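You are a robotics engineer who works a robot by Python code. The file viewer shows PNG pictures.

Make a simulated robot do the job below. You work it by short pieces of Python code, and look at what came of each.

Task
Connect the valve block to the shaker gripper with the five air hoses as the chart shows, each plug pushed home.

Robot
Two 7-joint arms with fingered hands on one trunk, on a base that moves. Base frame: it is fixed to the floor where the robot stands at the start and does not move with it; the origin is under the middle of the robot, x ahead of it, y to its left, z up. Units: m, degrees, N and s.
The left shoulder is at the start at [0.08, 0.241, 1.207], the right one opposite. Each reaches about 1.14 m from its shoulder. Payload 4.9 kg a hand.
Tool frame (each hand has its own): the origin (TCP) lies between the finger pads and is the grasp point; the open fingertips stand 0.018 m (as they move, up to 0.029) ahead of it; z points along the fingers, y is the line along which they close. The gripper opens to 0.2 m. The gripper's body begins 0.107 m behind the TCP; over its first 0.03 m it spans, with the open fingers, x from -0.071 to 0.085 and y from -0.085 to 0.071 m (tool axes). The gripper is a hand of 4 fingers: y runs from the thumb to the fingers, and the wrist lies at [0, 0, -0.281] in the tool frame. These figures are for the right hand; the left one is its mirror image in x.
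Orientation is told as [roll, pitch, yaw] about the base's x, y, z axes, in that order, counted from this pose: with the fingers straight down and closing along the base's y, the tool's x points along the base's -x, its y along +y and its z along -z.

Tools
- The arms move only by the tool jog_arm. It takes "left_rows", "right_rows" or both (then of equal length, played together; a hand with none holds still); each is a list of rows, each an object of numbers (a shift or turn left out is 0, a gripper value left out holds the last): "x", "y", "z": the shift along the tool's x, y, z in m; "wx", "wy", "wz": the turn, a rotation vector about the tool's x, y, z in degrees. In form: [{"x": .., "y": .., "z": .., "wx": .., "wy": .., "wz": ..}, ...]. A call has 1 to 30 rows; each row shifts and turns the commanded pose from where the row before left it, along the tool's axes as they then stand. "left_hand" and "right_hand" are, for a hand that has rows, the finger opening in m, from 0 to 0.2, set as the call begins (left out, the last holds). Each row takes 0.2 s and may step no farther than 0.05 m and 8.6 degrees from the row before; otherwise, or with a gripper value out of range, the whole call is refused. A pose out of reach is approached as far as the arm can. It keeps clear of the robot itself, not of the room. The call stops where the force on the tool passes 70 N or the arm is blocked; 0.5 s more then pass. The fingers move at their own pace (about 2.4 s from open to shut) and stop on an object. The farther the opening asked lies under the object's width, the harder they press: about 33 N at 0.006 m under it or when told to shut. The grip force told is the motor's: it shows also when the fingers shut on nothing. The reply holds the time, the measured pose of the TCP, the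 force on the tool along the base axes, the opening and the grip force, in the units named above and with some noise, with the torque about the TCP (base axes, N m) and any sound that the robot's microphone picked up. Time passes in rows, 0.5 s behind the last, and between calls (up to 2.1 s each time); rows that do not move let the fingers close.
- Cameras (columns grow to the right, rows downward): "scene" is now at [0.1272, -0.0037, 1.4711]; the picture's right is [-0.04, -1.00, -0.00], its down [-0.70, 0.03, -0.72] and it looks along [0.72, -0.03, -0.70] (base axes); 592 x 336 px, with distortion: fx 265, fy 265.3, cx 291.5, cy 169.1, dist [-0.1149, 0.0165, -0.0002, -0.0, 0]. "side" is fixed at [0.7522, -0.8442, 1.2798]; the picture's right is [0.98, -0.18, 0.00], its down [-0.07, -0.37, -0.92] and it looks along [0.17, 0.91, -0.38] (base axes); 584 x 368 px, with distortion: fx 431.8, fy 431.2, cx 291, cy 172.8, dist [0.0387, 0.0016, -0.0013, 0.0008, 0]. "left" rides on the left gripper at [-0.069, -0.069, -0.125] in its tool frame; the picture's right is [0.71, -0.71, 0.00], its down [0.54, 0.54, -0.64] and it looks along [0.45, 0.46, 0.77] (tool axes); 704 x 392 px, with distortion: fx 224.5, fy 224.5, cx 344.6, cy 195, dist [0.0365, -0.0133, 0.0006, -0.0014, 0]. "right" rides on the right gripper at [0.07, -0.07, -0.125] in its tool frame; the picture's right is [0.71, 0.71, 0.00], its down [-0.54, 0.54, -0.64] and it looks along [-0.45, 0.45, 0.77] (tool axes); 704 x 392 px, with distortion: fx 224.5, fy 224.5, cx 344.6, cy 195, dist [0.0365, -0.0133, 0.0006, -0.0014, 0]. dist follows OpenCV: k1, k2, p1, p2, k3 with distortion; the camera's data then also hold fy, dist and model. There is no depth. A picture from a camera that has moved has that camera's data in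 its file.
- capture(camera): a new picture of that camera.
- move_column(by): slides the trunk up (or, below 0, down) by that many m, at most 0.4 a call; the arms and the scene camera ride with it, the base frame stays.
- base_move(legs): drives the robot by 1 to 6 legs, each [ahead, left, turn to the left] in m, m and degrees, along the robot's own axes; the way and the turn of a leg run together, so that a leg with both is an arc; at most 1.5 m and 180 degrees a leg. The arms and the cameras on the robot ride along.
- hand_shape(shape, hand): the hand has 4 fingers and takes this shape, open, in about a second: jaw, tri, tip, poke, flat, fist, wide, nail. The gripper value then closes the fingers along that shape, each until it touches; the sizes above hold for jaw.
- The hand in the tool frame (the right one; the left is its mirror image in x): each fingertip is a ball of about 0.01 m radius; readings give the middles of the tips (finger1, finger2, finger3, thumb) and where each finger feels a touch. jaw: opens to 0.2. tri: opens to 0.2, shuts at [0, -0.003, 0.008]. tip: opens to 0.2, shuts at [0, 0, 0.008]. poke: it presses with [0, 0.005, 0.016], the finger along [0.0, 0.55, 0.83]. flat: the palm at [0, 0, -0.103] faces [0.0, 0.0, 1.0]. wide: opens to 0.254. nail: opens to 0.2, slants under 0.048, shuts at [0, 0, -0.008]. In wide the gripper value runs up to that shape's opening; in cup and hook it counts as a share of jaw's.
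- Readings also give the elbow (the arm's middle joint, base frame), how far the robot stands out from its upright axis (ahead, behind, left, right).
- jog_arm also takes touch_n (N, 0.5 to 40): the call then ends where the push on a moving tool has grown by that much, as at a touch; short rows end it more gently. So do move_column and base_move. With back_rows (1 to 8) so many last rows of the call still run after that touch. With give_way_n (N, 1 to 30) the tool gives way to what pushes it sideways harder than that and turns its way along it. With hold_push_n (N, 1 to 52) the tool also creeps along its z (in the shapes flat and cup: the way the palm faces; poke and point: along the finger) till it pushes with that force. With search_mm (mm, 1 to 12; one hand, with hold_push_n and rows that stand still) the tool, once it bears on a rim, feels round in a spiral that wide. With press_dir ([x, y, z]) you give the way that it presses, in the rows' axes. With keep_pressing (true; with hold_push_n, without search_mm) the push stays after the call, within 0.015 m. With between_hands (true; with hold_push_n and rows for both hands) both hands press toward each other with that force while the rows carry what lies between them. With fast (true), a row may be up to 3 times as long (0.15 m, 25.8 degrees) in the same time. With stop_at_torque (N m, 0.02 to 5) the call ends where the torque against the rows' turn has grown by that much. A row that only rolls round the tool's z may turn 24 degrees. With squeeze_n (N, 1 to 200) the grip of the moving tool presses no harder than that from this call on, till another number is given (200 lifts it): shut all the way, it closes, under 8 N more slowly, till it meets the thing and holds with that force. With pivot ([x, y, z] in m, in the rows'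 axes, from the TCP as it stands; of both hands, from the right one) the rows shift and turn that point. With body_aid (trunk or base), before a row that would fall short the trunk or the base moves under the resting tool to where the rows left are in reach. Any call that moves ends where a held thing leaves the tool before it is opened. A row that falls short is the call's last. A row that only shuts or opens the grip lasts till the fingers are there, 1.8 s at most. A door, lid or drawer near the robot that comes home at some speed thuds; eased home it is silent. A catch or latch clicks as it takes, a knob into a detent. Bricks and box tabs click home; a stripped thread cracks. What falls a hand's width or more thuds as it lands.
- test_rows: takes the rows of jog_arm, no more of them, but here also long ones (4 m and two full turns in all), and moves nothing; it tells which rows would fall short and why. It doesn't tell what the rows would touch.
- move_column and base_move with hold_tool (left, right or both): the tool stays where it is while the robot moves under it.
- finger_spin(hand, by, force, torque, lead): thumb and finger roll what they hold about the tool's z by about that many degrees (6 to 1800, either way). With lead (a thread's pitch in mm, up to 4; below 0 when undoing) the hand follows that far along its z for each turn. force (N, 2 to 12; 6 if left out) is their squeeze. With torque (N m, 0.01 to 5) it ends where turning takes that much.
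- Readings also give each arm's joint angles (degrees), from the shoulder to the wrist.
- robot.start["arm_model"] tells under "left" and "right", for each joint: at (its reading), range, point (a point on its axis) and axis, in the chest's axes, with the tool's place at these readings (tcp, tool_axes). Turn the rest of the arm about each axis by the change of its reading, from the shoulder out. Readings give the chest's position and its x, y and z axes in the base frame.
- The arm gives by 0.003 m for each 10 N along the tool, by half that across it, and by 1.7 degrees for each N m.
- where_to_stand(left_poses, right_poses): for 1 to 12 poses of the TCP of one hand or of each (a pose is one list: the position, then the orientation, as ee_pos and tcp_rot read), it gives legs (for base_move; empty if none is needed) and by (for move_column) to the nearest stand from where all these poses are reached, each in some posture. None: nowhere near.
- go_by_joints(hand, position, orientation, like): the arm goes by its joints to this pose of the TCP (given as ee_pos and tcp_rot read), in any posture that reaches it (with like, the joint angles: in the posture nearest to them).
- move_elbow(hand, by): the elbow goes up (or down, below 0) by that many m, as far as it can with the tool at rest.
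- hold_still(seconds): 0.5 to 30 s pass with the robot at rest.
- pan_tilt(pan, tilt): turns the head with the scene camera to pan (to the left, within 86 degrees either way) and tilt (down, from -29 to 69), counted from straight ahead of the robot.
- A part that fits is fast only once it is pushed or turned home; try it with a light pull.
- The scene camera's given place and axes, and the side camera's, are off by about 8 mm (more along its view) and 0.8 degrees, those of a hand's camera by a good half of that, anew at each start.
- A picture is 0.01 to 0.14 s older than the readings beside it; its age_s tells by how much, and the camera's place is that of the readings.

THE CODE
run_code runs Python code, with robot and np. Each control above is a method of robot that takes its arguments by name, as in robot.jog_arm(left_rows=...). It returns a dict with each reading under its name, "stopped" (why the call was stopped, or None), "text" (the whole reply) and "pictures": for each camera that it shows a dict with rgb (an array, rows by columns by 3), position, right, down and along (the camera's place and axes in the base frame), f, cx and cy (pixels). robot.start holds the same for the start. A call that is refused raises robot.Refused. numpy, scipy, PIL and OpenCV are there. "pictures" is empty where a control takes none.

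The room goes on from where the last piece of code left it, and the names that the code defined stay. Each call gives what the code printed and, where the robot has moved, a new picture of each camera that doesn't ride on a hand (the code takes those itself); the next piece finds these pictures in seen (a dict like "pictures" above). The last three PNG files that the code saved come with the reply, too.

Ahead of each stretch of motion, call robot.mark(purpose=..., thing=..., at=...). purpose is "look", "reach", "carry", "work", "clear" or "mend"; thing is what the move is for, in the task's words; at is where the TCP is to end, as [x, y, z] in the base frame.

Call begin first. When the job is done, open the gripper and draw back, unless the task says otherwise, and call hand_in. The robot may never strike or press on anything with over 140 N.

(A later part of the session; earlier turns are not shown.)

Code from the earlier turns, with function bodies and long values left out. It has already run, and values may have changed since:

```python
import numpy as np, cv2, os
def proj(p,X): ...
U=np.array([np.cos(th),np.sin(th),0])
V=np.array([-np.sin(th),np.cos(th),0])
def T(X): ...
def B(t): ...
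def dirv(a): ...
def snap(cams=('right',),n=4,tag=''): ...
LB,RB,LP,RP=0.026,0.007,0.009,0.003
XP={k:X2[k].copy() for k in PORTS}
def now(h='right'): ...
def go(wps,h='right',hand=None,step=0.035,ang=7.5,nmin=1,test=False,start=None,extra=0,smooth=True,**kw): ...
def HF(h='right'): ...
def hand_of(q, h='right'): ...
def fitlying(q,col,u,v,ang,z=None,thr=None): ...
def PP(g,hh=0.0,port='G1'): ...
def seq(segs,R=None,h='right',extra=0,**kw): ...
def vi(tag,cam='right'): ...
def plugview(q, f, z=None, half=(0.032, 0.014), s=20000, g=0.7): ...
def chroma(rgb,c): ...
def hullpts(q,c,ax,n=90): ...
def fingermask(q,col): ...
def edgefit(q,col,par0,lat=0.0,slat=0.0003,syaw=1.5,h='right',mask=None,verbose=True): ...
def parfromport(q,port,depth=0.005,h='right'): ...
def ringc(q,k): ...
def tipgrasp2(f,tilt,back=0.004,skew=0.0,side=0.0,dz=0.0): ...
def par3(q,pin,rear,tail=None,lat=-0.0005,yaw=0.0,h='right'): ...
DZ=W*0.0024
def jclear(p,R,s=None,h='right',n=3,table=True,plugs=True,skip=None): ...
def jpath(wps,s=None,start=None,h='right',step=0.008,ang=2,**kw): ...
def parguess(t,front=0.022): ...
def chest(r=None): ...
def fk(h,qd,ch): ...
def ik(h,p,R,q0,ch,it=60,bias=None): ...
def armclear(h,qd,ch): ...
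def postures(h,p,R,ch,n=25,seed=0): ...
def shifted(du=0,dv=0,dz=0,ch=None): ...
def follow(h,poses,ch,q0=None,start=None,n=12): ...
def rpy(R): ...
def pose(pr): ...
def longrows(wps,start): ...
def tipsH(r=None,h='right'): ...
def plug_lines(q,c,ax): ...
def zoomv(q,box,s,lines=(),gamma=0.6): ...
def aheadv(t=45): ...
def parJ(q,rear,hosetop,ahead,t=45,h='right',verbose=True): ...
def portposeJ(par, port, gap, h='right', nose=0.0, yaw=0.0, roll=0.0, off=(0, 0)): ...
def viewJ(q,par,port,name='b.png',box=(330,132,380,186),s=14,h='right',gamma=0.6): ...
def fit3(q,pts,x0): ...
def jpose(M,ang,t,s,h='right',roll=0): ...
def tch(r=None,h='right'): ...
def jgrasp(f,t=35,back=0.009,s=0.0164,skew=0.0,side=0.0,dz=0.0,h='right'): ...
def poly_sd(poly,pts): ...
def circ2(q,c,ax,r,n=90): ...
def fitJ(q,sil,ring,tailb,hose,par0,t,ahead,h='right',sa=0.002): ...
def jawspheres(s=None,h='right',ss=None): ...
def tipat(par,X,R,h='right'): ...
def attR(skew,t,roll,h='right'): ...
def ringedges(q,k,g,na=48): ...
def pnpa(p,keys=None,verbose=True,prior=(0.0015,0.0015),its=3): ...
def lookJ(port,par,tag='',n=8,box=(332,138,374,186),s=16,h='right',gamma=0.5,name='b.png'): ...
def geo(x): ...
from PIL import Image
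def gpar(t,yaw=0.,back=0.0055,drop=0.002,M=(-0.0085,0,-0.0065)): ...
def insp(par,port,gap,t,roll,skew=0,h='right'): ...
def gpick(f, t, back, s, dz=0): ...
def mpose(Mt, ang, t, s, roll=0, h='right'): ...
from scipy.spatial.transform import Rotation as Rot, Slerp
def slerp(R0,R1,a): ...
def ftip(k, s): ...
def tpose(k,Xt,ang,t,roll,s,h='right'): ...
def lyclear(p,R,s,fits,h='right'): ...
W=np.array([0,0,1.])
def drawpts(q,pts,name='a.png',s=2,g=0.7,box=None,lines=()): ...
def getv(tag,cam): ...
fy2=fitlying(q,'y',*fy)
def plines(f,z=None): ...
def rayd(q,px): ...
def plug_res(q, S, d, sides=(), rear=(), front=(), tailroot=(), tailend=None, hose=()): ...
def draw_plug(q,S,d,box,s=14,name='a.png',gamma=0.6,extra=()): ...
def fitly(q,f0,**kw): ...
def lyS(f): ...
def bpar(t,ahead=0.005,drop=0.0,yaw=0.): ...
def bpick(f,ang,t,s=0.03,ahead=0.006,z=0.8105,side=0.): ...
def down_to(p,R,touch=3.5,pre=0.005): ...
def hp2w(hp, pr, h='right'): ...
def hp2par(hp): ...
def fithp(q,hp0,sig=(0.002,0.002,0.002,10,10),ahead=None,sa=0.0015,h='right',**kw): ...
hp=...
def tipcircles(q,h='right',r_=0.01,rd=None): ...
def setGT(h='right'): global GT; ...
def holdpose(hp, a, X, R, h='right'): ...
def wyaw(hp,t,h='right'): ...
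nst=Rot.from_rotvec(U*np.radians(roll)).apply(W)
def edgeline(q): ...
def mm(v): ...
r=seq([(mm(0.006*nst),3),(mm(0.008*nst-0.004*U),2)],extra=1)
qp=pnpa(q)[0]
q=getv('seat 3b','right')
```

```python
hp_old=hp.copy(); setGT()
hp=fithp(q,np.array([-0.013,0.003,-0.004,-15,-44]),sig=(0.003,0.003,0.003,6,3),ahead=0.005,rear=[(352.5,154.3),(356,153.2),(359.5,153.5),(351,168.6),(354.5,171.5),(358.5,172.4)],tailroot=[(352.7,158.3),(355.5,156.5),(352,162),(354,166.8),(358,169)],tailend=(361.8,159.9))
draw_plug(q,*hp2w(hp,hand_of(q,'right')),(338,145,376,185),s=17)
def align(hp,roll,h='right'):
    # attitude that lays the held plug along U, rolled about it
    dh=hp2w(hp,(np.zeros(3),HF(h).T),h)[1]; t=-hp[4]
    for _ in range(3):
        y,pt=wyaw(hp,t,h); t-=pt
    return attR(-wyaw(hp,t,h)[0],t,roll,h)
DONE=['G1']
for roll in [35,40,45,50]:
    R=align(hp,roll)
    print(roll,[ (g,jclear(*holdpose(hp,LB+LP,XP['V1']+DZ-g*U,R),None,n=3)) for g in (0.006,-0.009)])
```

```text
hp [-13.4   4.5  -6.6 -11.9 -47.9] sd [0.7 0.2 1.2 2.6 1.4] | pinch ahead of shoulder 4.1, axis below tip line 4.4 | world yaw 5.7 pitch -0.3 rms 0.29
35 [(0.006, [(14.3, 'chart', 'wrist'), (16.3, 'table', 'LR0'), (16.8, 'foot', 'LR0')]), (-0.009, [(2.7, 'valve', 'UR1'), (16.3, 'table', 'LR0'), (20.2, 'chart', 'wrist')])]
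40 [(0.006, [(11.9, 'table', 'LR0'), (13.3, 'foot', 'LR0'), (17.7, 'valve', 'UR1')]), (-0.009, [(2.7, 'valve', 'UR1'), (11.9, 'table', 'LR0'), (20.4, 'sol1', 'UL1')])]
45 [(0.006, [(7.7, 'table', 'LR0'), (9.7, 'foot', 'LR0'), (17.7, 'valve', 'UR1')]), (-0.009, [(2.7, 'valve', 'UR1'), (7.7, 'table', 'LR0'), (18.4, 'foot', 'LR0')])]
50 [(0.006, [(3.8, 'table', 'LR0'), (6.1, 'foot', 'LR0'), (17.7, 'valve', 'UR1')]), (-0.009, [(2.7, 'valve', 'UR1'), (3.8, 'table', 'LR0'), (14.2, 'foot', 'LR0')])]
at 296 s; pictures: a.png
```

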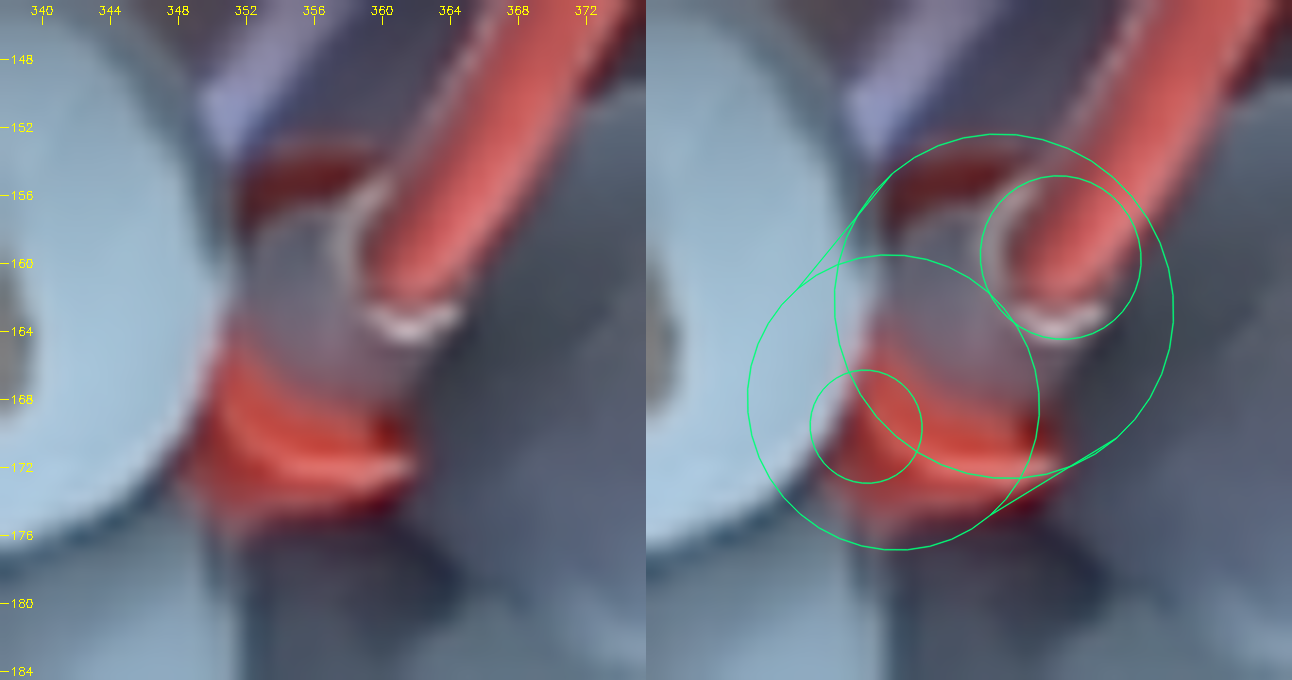

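```python
p1,R1=now('right')
Rv=align(hp,38)
off=p1-hand_of(qp,'right')[0]; print('ee minus vision',T(off)-T(np.zeros(3)))
pv,_=holdpose(hp,LB+LP,XP['V1']+off-0.009*U,Rv); print(T(pv))
w=[(p1-0.036*U+0.002*nst,R1),(B([0.924,-0.42,0.893]),slerp(R1,Rv,0.3)),(pv-0.004*U-0.03*V+0.003*W,Rv),(pv,Rv)]
print(jpath(w,None))
robot.mark(purpose='carry',thing='red hose plug to valve port 1',at=pv.tolist())
r=go(w,step=0.02,ang=6,extra=1)
print(tipsH(),tch())
snap(['right','side'],6,'V1 pre3')
q=getv('V1 pre3','right'); qp=pnpa(q)[0]
def portrings(q,port):
    th=np.linspace(0,2*np.pi,41); return [np.array(proj(q,XP[port]+r_*(np.cos(th)[:,None]*V+np.sin(th)[:,None]*W))).reshape(-1,2) for r_ in (0.00914,0.003)]
def portrel(qp,hp,port,h='right'):
    S,d=hp2w(hp,hand_of(qp,h),h); e=S+(LB+LP)*d-XP[port]
    print('tip rel port: depth %.1f v %.1f z %.1f | yaw %.1f pitch %.1f'%(e@U*1000,e@V*1000,e[2]*1000,np.degrees(np.arctan2(d@V,d@U)),np.degrees(np.arcsin(d[2])))); return e
e=portrel(qp,hp,'V1')
draw_plug(qp,*hp2w(hp,hand_of(qp,'right')),(338,145,376,190),s=16,extra=portrings(qp,'V1'))
drawpts(qp,[XP[k] for k in XP],name='b.png')
```

```text
ee minus vision [-0.0014  0.0034  0.0023]
[ 0.9217 -0.2548  0.8583]
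[(9.9, 'valve', 'LR2', 0.03), (12.2, 'foot', 'LR0', 1.0), (13.5, 'table', 'LR0', 1.0), (14.3, 'chart', 'strut', 1.0), (18.2, 'gusset-0.2', 'LL0', 1.0)]
t 299.0 stop None | T [ 0.9239 -0.2534  0.8587] rpy [62.9, -1.5, -27.5] F [-0.8 -0.  -0.4] M [ 0.   -0.01  0.01] open 0.0155 grip 12.6 q [26.5, 15.0, -59.3, 103.2, 9.5, -47.5, 2.8] elb [ 0.38 -0.62  0.88] {'right_touch': [[0.0105, 0.003, 0.0071], None, None, [0.0024, -0.0097, 0.0071]], "right joints allow a turn about the tool's z of": [180.0, -310.0]}
 settled [ 0.9223 -0.2546  0.8601] err [0.6 0.2 1.8] [ 0.08 -0.13 -0.04]
[[ -4.4  16.7  -5.1]
 [  6.9   6.1  -4.2]
 [  3.8  -8.3  -3.7]
 [-10.7 -11.5  -7.3]] [[-5.3, 9.5, -7.1], None, None, [-8.6, -5.2, -7.1]]
arcs {'V2': 21, 'V3': 23} shift [-1.5  3.8 -2.3] [ 0.02  0.01 -0.01] rms mm 0.08 radii 9.19 5.04
tip rel port: depth -10.0 v 1.7 z 1.7 | yaw 0.2 pitch -0.1
at 299 s; pictures: scene, side, a.png, b.png
```

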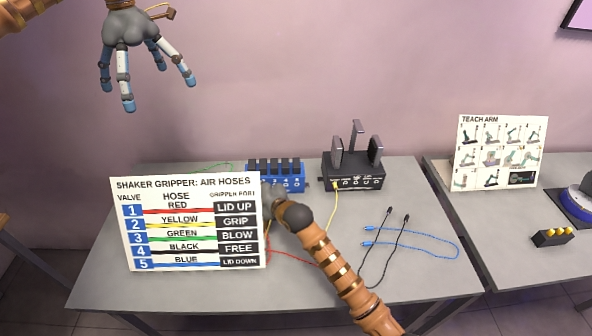

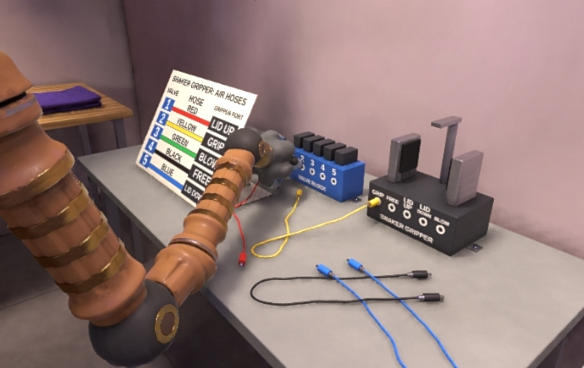

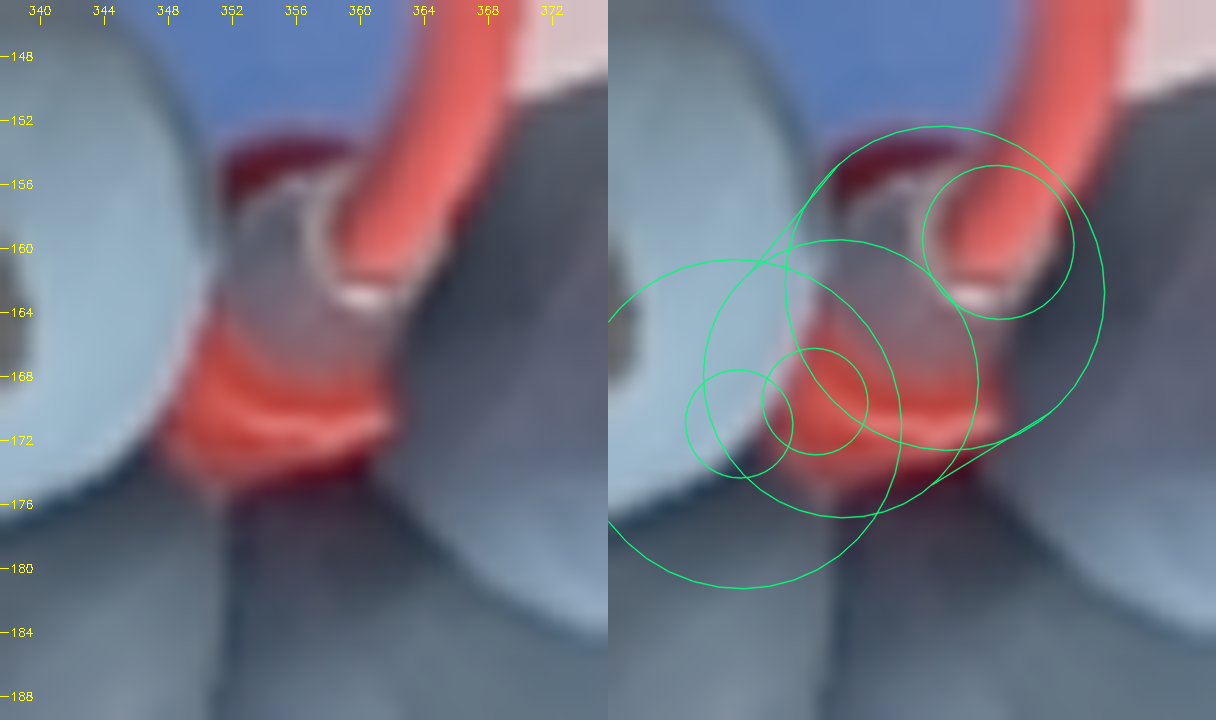

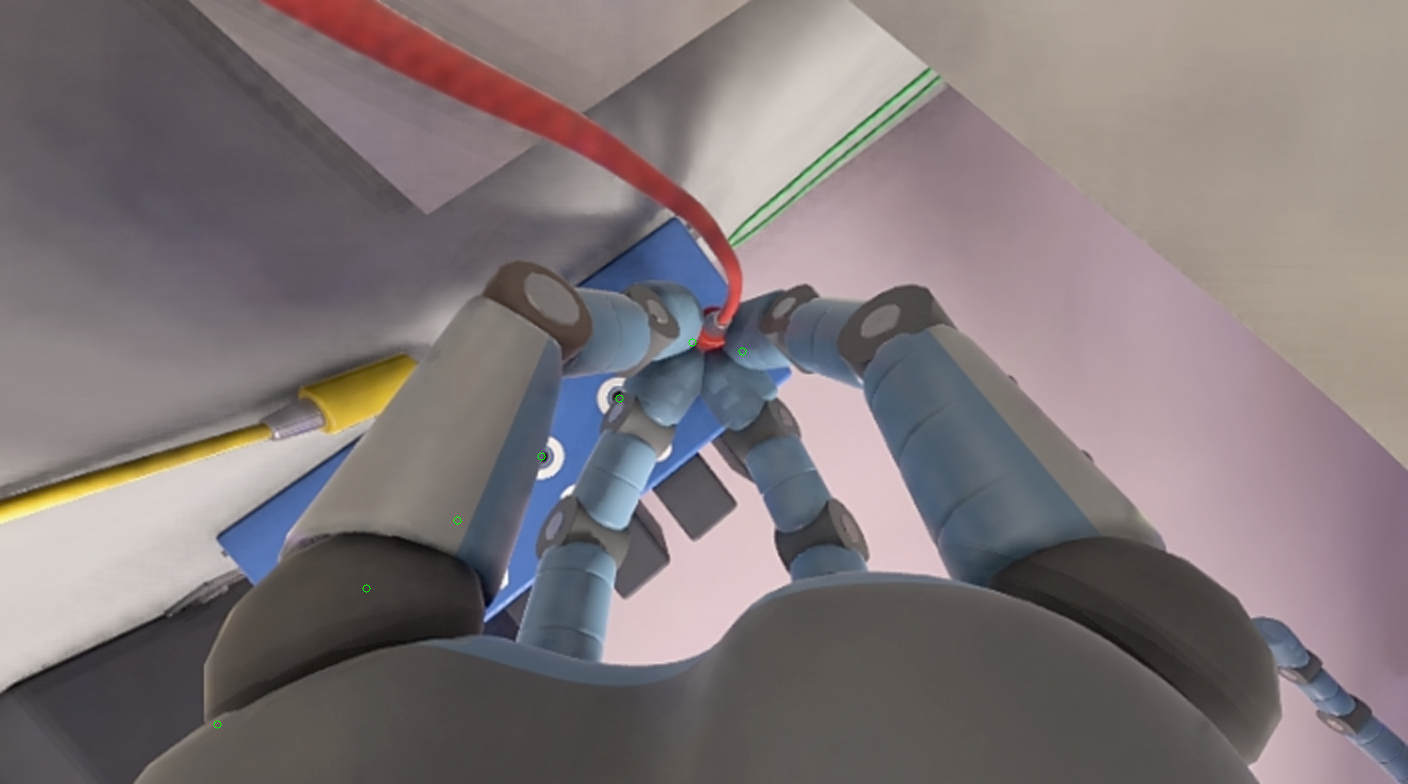

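```python
Image.fromarray(np.array(zoomv(q,(342,148,372,182),28,gamma=0.55))).save('a.png')
```

```text
at 299 s; pictures: a.png
```

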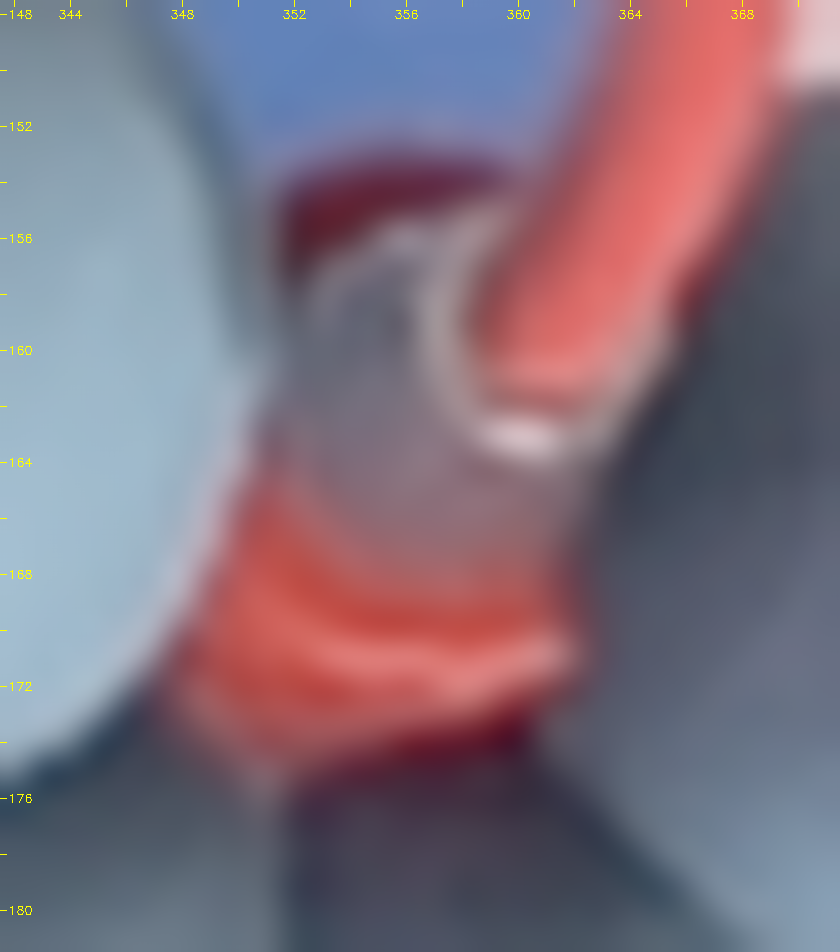

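```python
hp=fithp(q,hp,sig=(0.003,0.003,0.003,4,2),ahead=0.005,rear=[(352.5,153.7),(356,152.6),(359.5,153.1),(351,168),(354.5,170.9),(358.5,171.7)],tailroot=[(352.6,157.6),(355.5,155.7),(351.5,162),(353.5,166.2),(358,168.4)],tailend=(361,159.2))
e=portrel(qp,hp,'V1')
robot.mark(purpose='work',thing='red hose plug into valve port 1',at=(now('right')[0]-e+0.009*U).tolist())
r=seq([(mm(-e-0.003*U),3)],extra=1)
def lookp(port,tag,n=6,box=(338,145,376,190),s=16,h='right'):
    global q,qp
    snap([h],n,tag); q=getv(tag,h); qp=pnpa(q)[0]; e=portrel(qp,hp,port,h)
    draw_plug(qp,*hp2w(hp,hand_of(qp,h),h),box,s=s,extra=portrings(qp,port)); return e
e=lookp('V1','V1 3mm b')
```

```text
hp [-13.6   4.3  -7.   -9.3 -48. ] sd [0.7 0.2 1.2 2.5 1.4] | pinch ahead of shoulder 3.5, axis below tip line 5.0 | world yaw 1.2 pitch 1.3 rms 0.29
tip rel port: depth -9.8 v 2.6 z 2.0 | yaw 1.5 pitch 1.1
t 300.0 T [ 0.9305 -0.2565  0.8568] [63.0, -1.5, -27.3] F [ 0.3  1.  -1.3] M [-0.01  0.03 -0.02] open 0.0155 grip 12.5 stop None heard None
   touch [[10.5, 4.1, 7.4], None, None, [2.0, -10.2, 7.3]] tips [[14.9, 8.7, 5.1], [-0.6, 9.2, 4.2], [-8.6, -3.2, 3.7], [-0.5, -15.7, 7.3]]
arcs {'V2': 10, 'V3': 30} shift [-1.7  2.8 -1.7] [0.01 0.01 0.02] rms mm 0.33 radii 9.15 5.02
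tip rel port: depth -2.9 v -0.2 z -0.7 | yaw 1.6 pitch 1.0
at 300 s; pictures: scene, side, a.png
```

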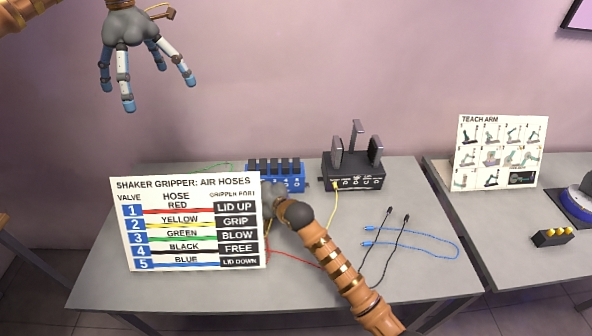

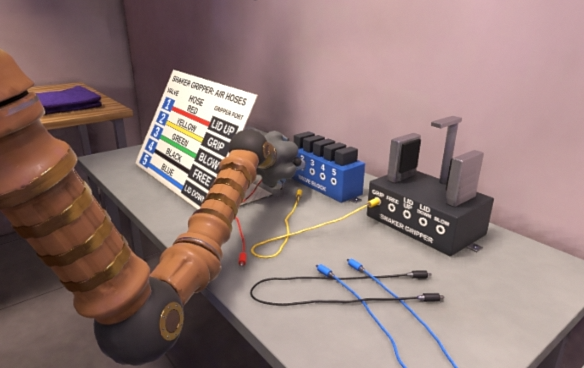

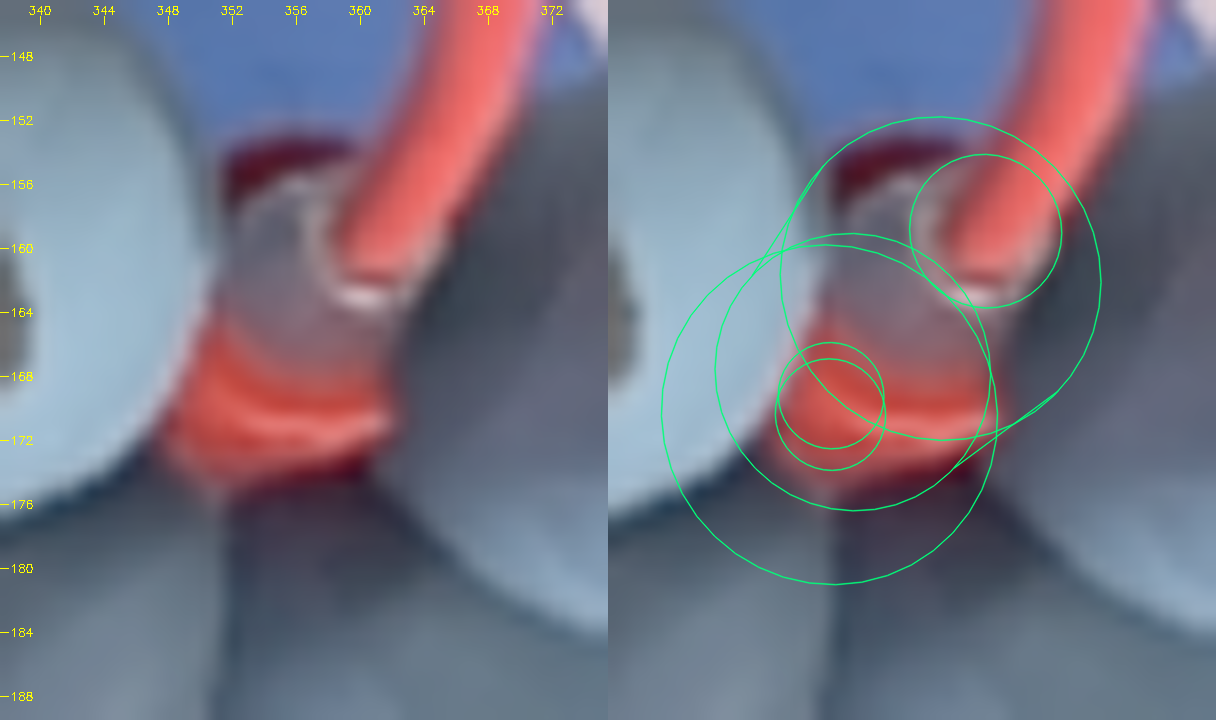

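```python
r=seq([((1.5,0.1,0.5),1),((9,0,0),9)],touch_n=3.0)
e=lookp('V1','V1 touch b')
```

```text
t 301.0 T [ 0.9318 -0.2574  0.8573] [62.8, -1.5, -27.3] F [-0.4  0.5  0.1] M [ 0.04 -0.03  0.03] open 0.0155 grip 15.1 stop stopped in row 3 (right hand): the force on the tool changed by as much as was asked; the commanded pose now lies on the row's line, as far along as the tool got heard None
   touch [[10.1, 4.2, 6.0], None, None, [1.7, -8.8, 6.7]] tips [[14.0, 8.6, 6.0], [-0.3, 8.9, 4.5], [-9.2, -3.5, 3.2], [-0.5, -15.7, 7.3]]
arcs {'V2': 13, 'V3': 27} shift [-0.6  4.2 -0.8] [0.01 0.01 0.  ] rms mm 0.11 radii 9.15 5.05
tip rel port: depth -2.7 v 0.0 z 0.2 | yaw 1.5 pitch 1.0
at 301 s; pictures: scene, side, a.png
```

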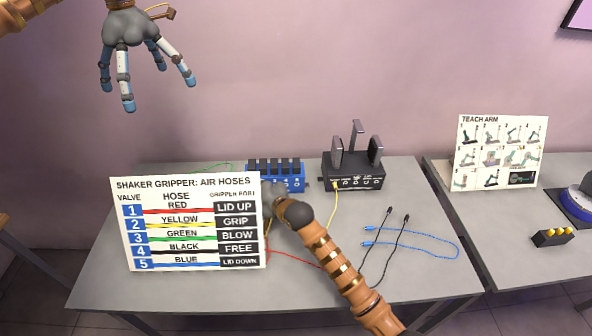

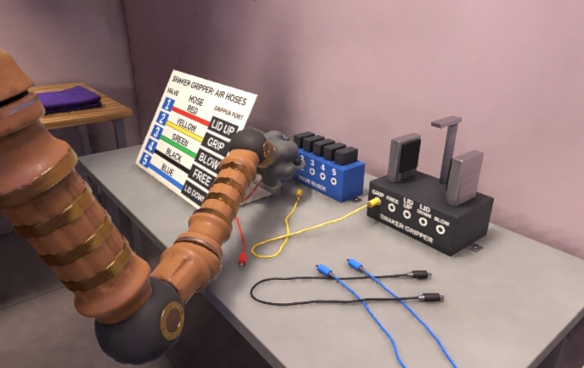

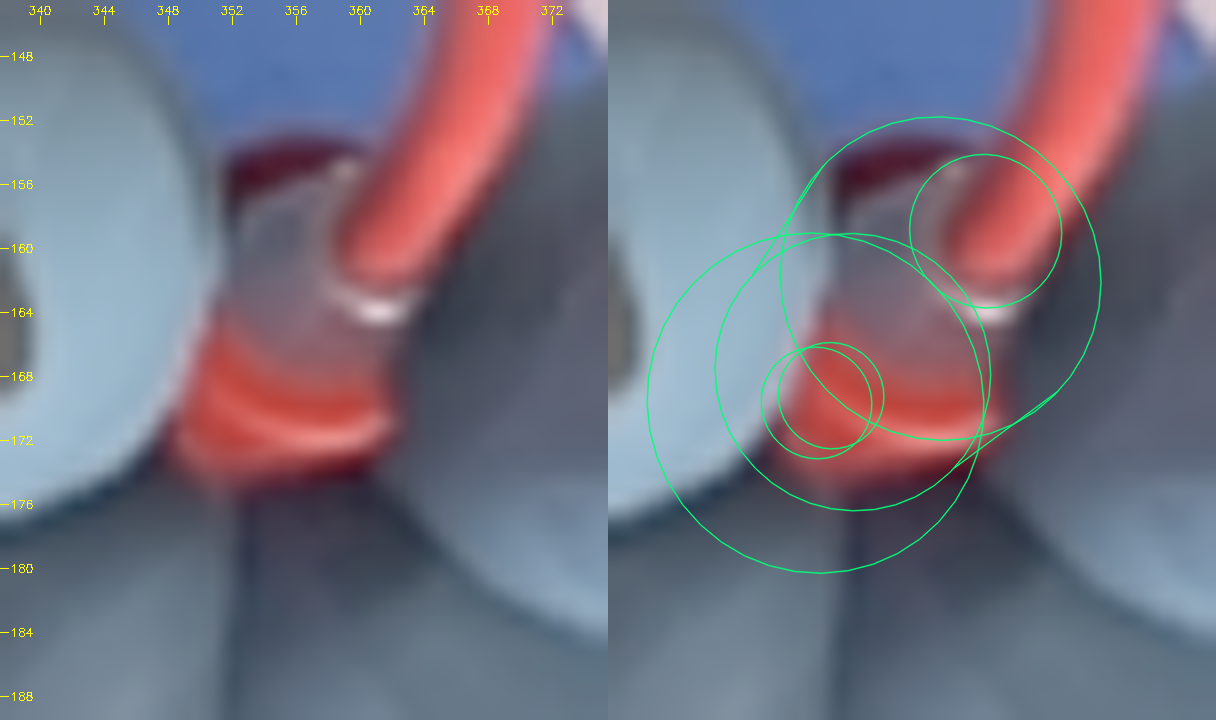

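```python
r=seq([((5,0,0),5)],extra=2)
print(tipsH(),tch())
e=lookp('V1','V1 push5')
```

```text
t 302.9 T [ 0.9344 -0.2557  0.8579] [63.0, -1.5, -27.2] F [-5.6 -0.1  2.4] M [ 0.08 -0.1   0.05] open 0.0146 grip 17.9 stop None heard None
   touch [[10.2, 4.1, 6.9], None, None, [2.0, -9.3, 5.7]] tips [[14.0, 8.6, 6.0], [-0.3, 8.9, 4.5], [-7.2, -3.1, 3.0], [-0.5, -15.7, 7.3]]
[[ -3.8  16.   -6. ]
 [  6.5   6.1  -4.5]
 [  2.9  -7.3  -3. ]
 [-10.7 -11.5  -7.3]] [[-4.3, 10.1, -6.9], None, None, [-8.0, -5.2, -5.7]]
arcs {'V2': 12, 'V3': 23} shift [-1.7  3.2 -0. ] [0.01 0.01 0.  ] rms mm 0.06 radii 9.18 5.06
tip rel port: depth 1.4 v 0.3 z 1.0 | yaw 1.8 pitch 1.2
at 303 s; pictures: scene, side, a.png
```

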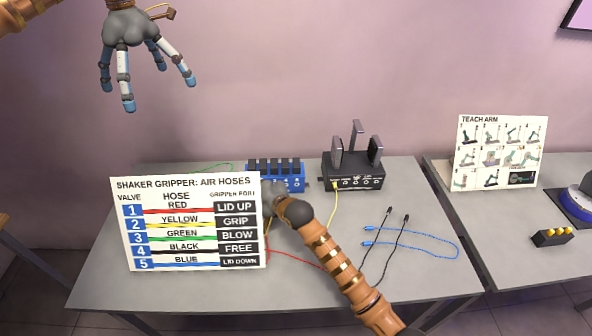

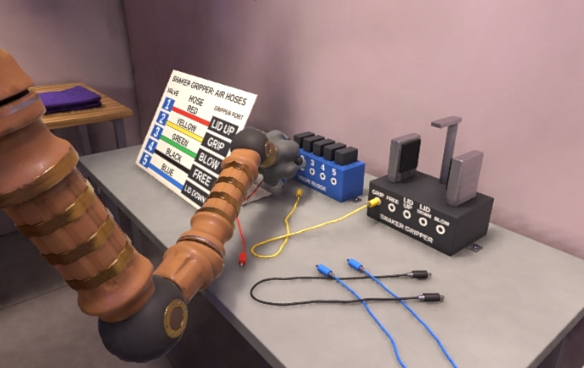

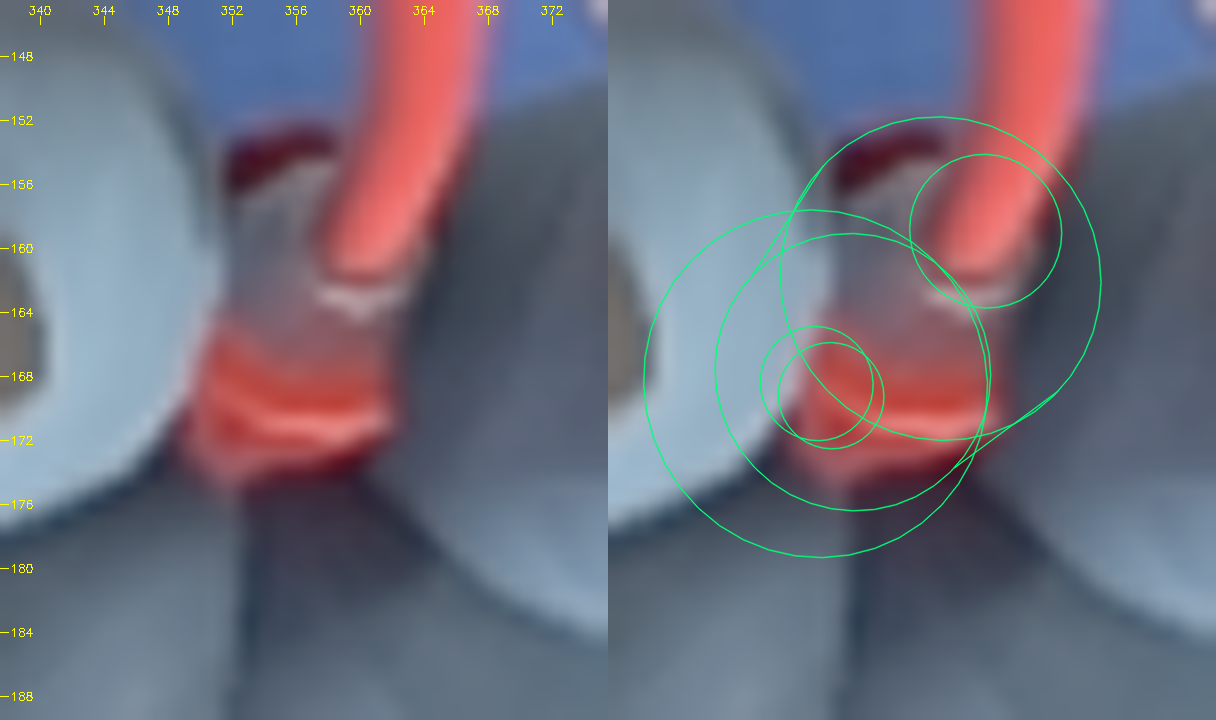

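```python
r=seq([((5,0,-0.6),5)],extra=2,squeeze_n=24)
print(tipsH(),tch(),[l for l in r['text'].split('\n') if 'heard' in l or 'sound' in l])
e=lookp('V1','V1 push10')
```

```text
t 304.8 T [ 0.9374 -0.2557  0.8581] [62.9, -1.3, -27.0] F [-11.3  -0.    3.2] M [ 0.05 -0.04  0.16] open 0.0149 grip 24.2 stop None heard None
   touch [[9.7, 4.0, 5.6], None, None, [2.2, -9.2, 5.7]] tips [[14.0, 8.6, 6.0], [-0.3, 8.9, 4.5], [-7.5, -3.1, 3.0], [-0.2, -14.1, 7.4]]
[[ -3.8  16.   -6. ]
 [  6.5   6.1  -4.5]
 [  3.1  -7.5  -3. ]
 [ -9.8 -10.1  -7.4]] [[-4.0, 9.7, -5.6], None, None, [-8.1, -4.9, -5.7]] []
arcs {'V2': 10, 'V3': 21} shift [-1.1  3.8 -1.3] [ 0.01  0.01 -0.  ] rms mm 0.08 radii 9.14 5.06
tip rel port: depth 4.0 v 0.2 z 1.7 | yaw 1.9 pitch 1.1
at 305 s; pictures: scene, side, a.png
```

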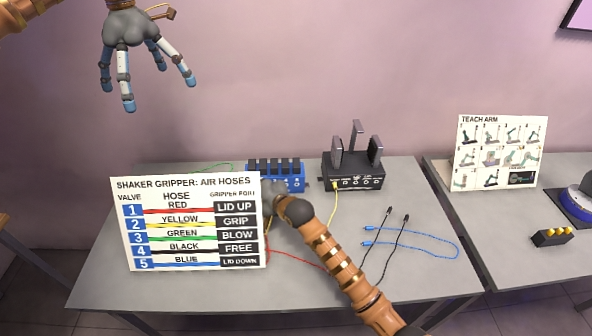

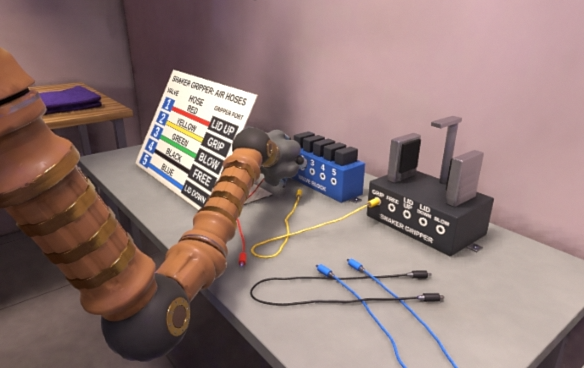

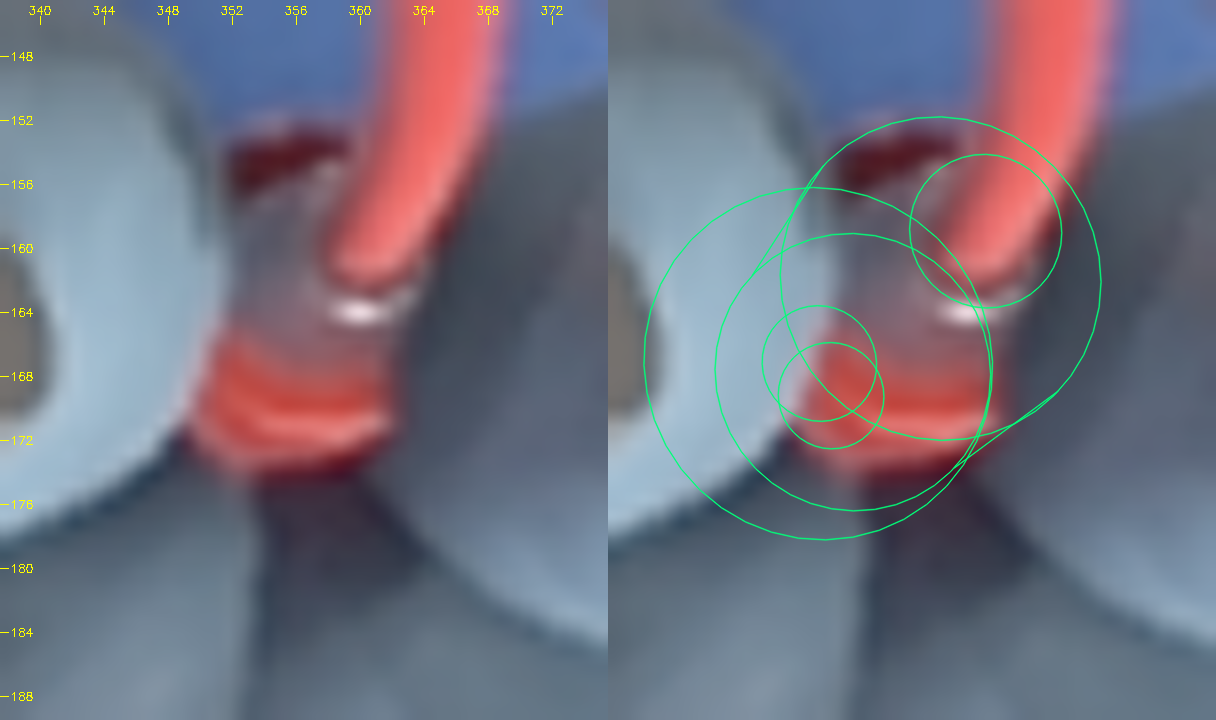

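```python
r=seq([((4,0,-0.8),4)],extra=2)
print(tipsH(),tch(),[l for l in r['text'].split('\n') if 'heard' in l or 'sound' in l])
e=lookp('V1','V1 push14')
```

```text
t 306.5 T [ 0.9407 -0.2566  0.8584] [63.0, -1.3, -27.0] F [-9.   1.   4.3] M [ 0.03 -0.01  0.14] open 0.0148 grip 23.9 stop None heard snap
   touch [[8.2, 5.3, 5.4], None, None, [2.3, -9.1, 7.2]] tips [[14.0, 8.6, 6.0], [-0.3, 8.9, 4.5], [-7.5, -3.1, 3.0], [-0.2, -14.1, 7.4]]
[[ -3.8  16.   -6. ]
 [  6.5   6.1  -4.5]
 [  3.1  -7.5  -3. ]
 [ -9.8 -10.1  -7.4]] [[-2.1, 9.5, -5.4], None, None, [-8.1, -4.8, -7.2]] ['heard: snap']
arcs {'V2': 9, 'V3': 20} shift [-0.9  3.4 -1.5] [0.01 0.01 0.03] rms mm 0.08 radii 9.19 5.11
tip rel port: depth 7.5 v 0.1 z 1.4 | yaw 2.0 pitch 1.3
at 307 s; pictures: scene, side, a.png
```

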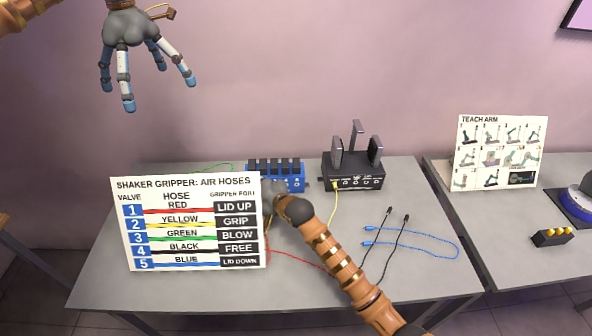

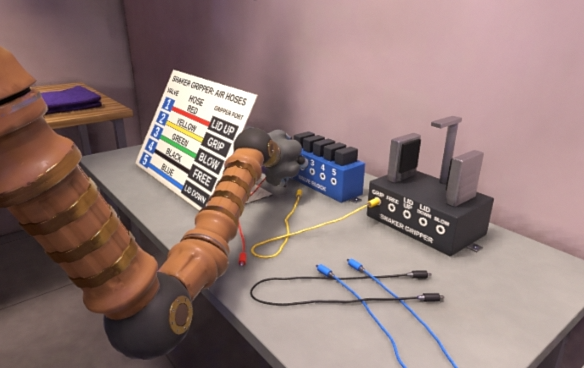

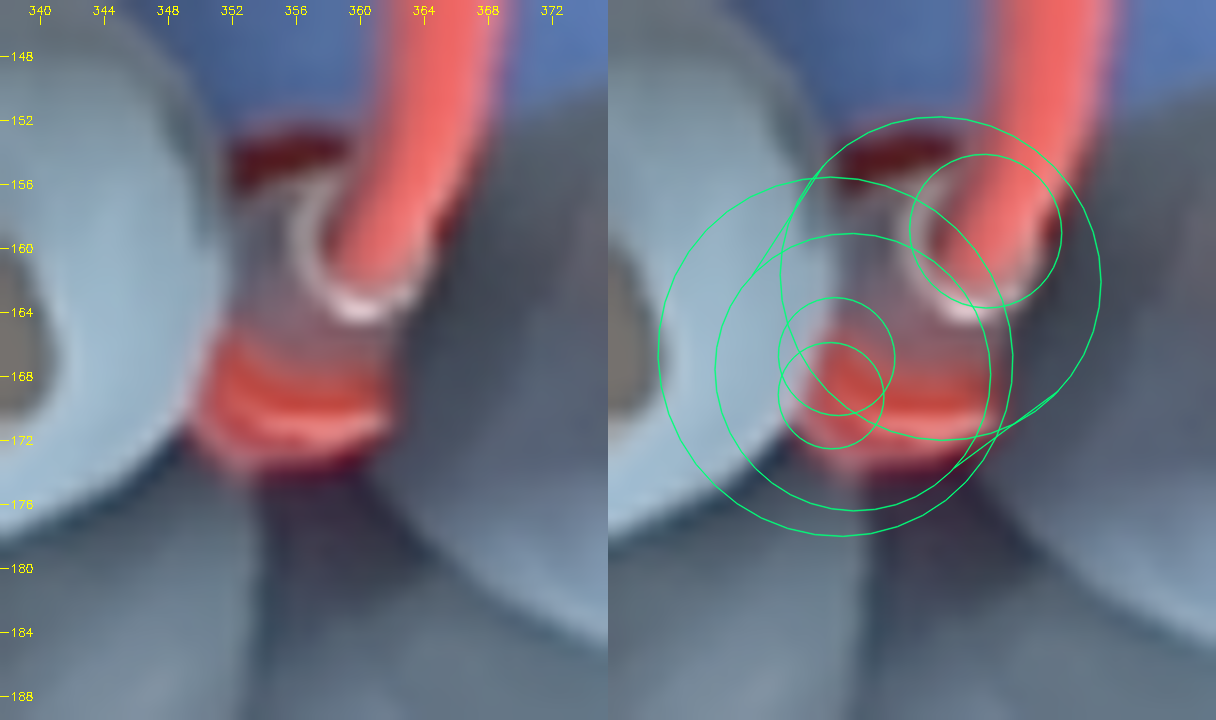

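```python
pa=now('right')[0]
r=seq([((-3,0,1.0),2),((-4,0,0),4)],extra=2)
print('moved',mm(now('right')[0]-pa))
p1,R1=now('right'); DONE=['G1']
print(jclear(p1,R1,0.025,n=3))
```

```text
t 308.6 T [ 0.9391 -0.2577  0.8579] [63.3, -1.6, -27.4] F [4.7 4.8 4.2] M [ 0.08 -0.13  0.01] open 0.0147 grip 24.4 stop None heard None
   touch [[9.1, 5.6, 7.1], None, None, [1.4, -9.3, 6.0]] tips [[13.9, 8.8, 6.2], [-0.3, 8.9, 4.5], [-7.5, -3.1, 3.0], [-0.2, -14.1, 7.4]]
moved (np.float64(0.09209624728330684), np.float64(-1.6437876274832164), np.float64(0.0995901467928384))
[(-12.7, 'valve', 'UR2'), (5.7, 'table', 'LR0'), (8.3, 'sol1', 'UL2')]
at 309 s; pictures: scene, side
```

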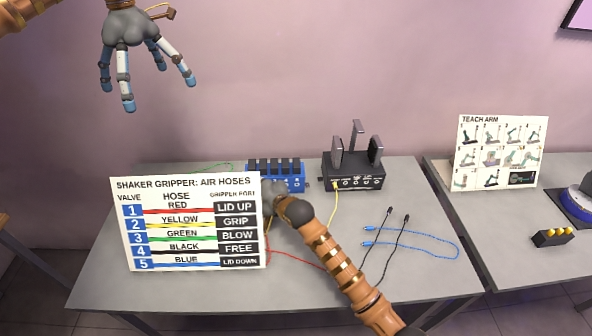

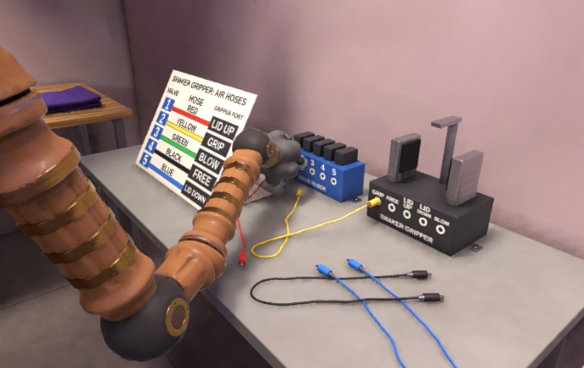

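```python
DONE=['G1','V1']
snap(['right'],3,'V1 done'); q=getv('V1 done','right'); qp=pnpa(q)[0]
fy3=fitlying(q,'y',*fy2); print(np.round(fy3,4),np.round(fy2,4))
for t in [36,40,44]:
    row=[]
    for ang in [38,44,50]:
        for s in [0.03,0.026]:
            p,R=bpick(fy2,ang,t,s,ahead=0.005); cl=jclear(p,R,s,n=1,table=False)[0]
            row.append('%d/%.0f: %.0f %s'%(ang,s*1000,cl[0],cl[1][:5]))
    print('t',t,' | '.join(row))
drawpts(q,[])
```

```text
arcs {'V2': 8, 'V3': 23} shift [-2.1  4.3 -2. ] [0.01 0.01 0.04] rms mm 0.11 radii 9.19 5.12
[ 0.9108 -0.3398 47.4725] [ 0.9079 -0.339  43.9304]
t 36 38/30: 3 valve | 38/26: 5 valve | 44/30: 1 valve | 44/26: 3 valve | 50/30: -1 valve | 50/26: 0 valve
t 40 38/30: 5 valve | 38/26: 9 valve | 44/30: 4 valve | 44/26: 7 valve | 50/30: 3 valve | 50/26: 4 valve
t 44 38/30: 8 valve | 38/26: 11 valve | 44/30: 6 valve | 44/26: 10 valve | 50/30: 5 valve | 50/26: 8 valve
at 309 s; pictures: a.png
```

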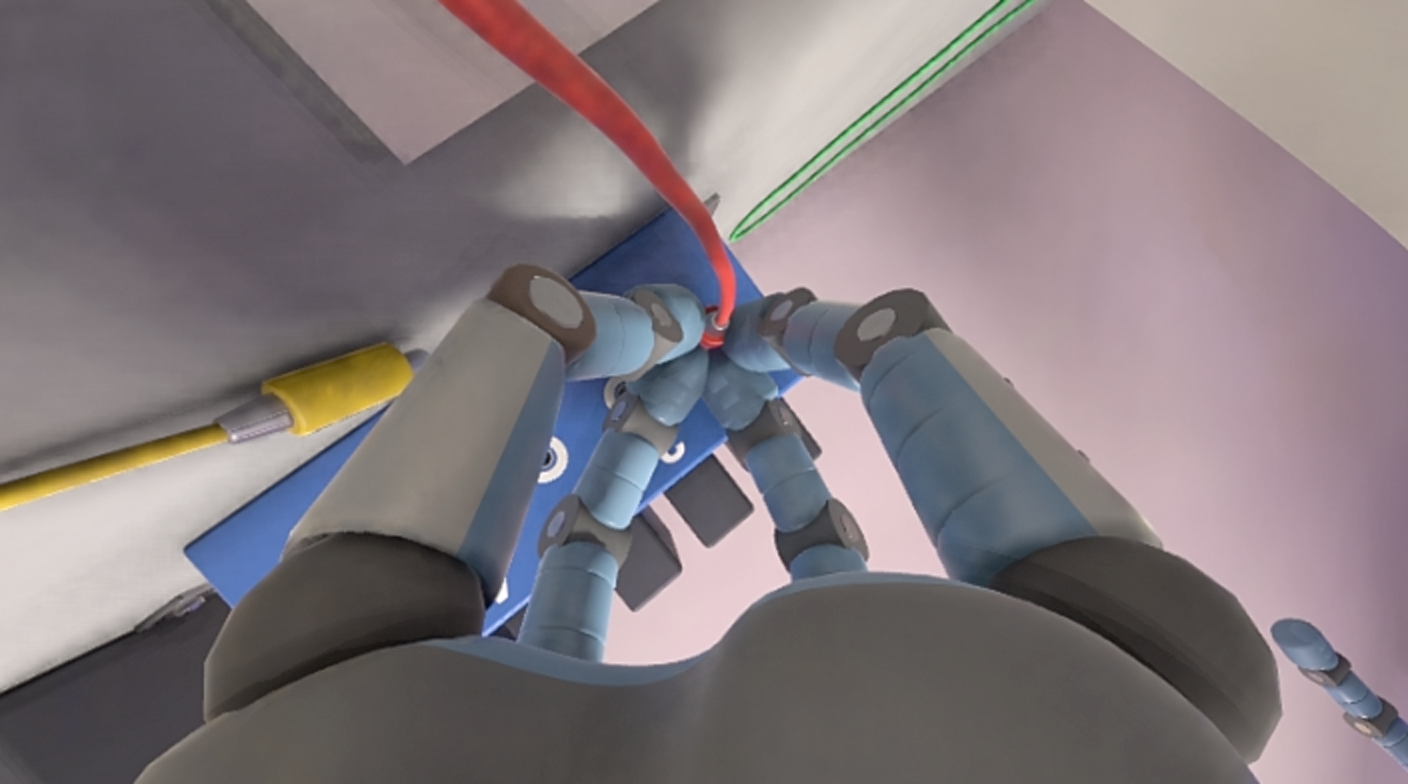

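```python
p1,R1=now('right'); n1=Rot.from_rotvec(U*np.radians(38)).apply(W)
fy=fy2
py,Ry=bpick(fy,46,39,0.027,ahead=0.005)
pa=p1-0.014*U+0.002*n1
w=[(pa+0.016*n1-0.002*U,R1),(B([0.915,-0.31,0.872]),slerp(R1,Ry,0.55)),(py+0.014*W-0.003*dirv(46),Ry)]
print(T(py),jpath(w,0.027,start=(pa,R1)))
robot.mark(purpose='clear',thing='red hose plug in valve port 1',at=pa.tolist())
r=seq([(mm(-0.005*U),1),(mm(-0.009*U+0.002*n1),2)],right_hand=0.019,squeeze_n=14)
```

```text
[ 0.9044 -0.3421  0.8267] [(0.5, 'valve', 'UR1', 0.48), (7.0, 'table', 'LR2', 1.0), (13.7, 'foot', 'LR0', 0.03), (13.8, 'sol3', 'UR1', 0.55), (14.4, 'plugV1', 'LL2', 0.03)]
t 309.7 T [ 0.9244 -0.2579  0.8576] [62.8, -1.5, -27.3] F [0.5 0.3 0.1] M [-0.03  0.01  0.  ] open 0.0185 grip 0.0 stop None heard None
   touch [] tips [[19.5, 1.0, 7.3], [-0.7, 17.7, 6.3], [-18.0, 0.2, 7.7], [0.3, -19.5, 7.3]]
at 310 s; pictures: scene, side
```

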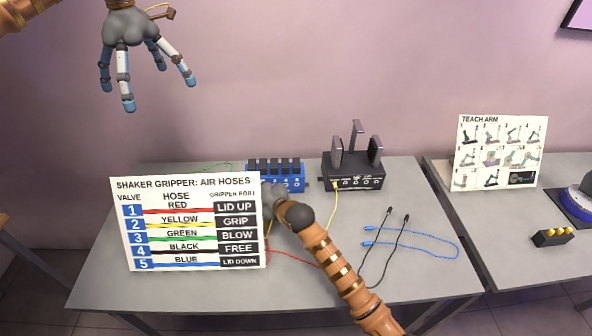

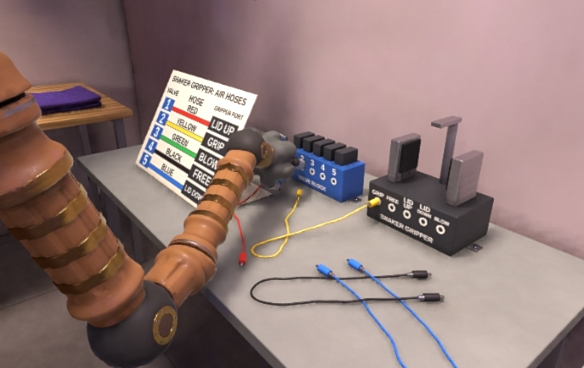

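```python
p1,R1=now('right')
w=[(p1+0.016*n1-0.007*U,R1),(B([0.907,-0.31,0.872]),slerp(R1,Ry,0.55)),(py+0.014*W-0.003*dirv(46),Ry)]
print(jpath(w,0.027))
robot.mark(purpose='reach',thing='yellow hose plug',at=py.tolist())
r=go(w,hand=0.028,step=0.018,ang=6,extra=1)
snap(['right'],3,'y over'); q=getv('y over','right')
draw_plug(q,*lyS(fy),(325,115,380,175),s=12)
drawpts(q,[],name='b.png')
```

```text
[(4.7, 'valve', 'UR2', 0.03), (7.0, 'table', 'LL2', 1.0), (11.3, 'foot', 'LR0', 0.03), (12.5, 'chart', 'palm', 0.06), (17.1, 'gusset-0.2', 'LL0', 0.03)]
t 312.6 stop None | T [ 0.9027 -0.344   0.8394] rpy [29.9, -26.2, 22.3] F [-0.3 -0.9 -0.1] M [ 0.06  0.   -0.03] open 0.0279 grip 0.1 q [39.6, 34.4, -73.0, 103.4, 36.5, -71.5, -46.8] elb [ 0.47 -0.73  0.95] {"right joints allow a turn about the tool's z of": [240.0, -250.0]}
 settled [ 0.9018 -0.3445  0.8394] err [-0.5 -0.2 -1.3] [0.05 0.21 0.05]
at 313 s; pictures: scene, side, a.png, b.png
```

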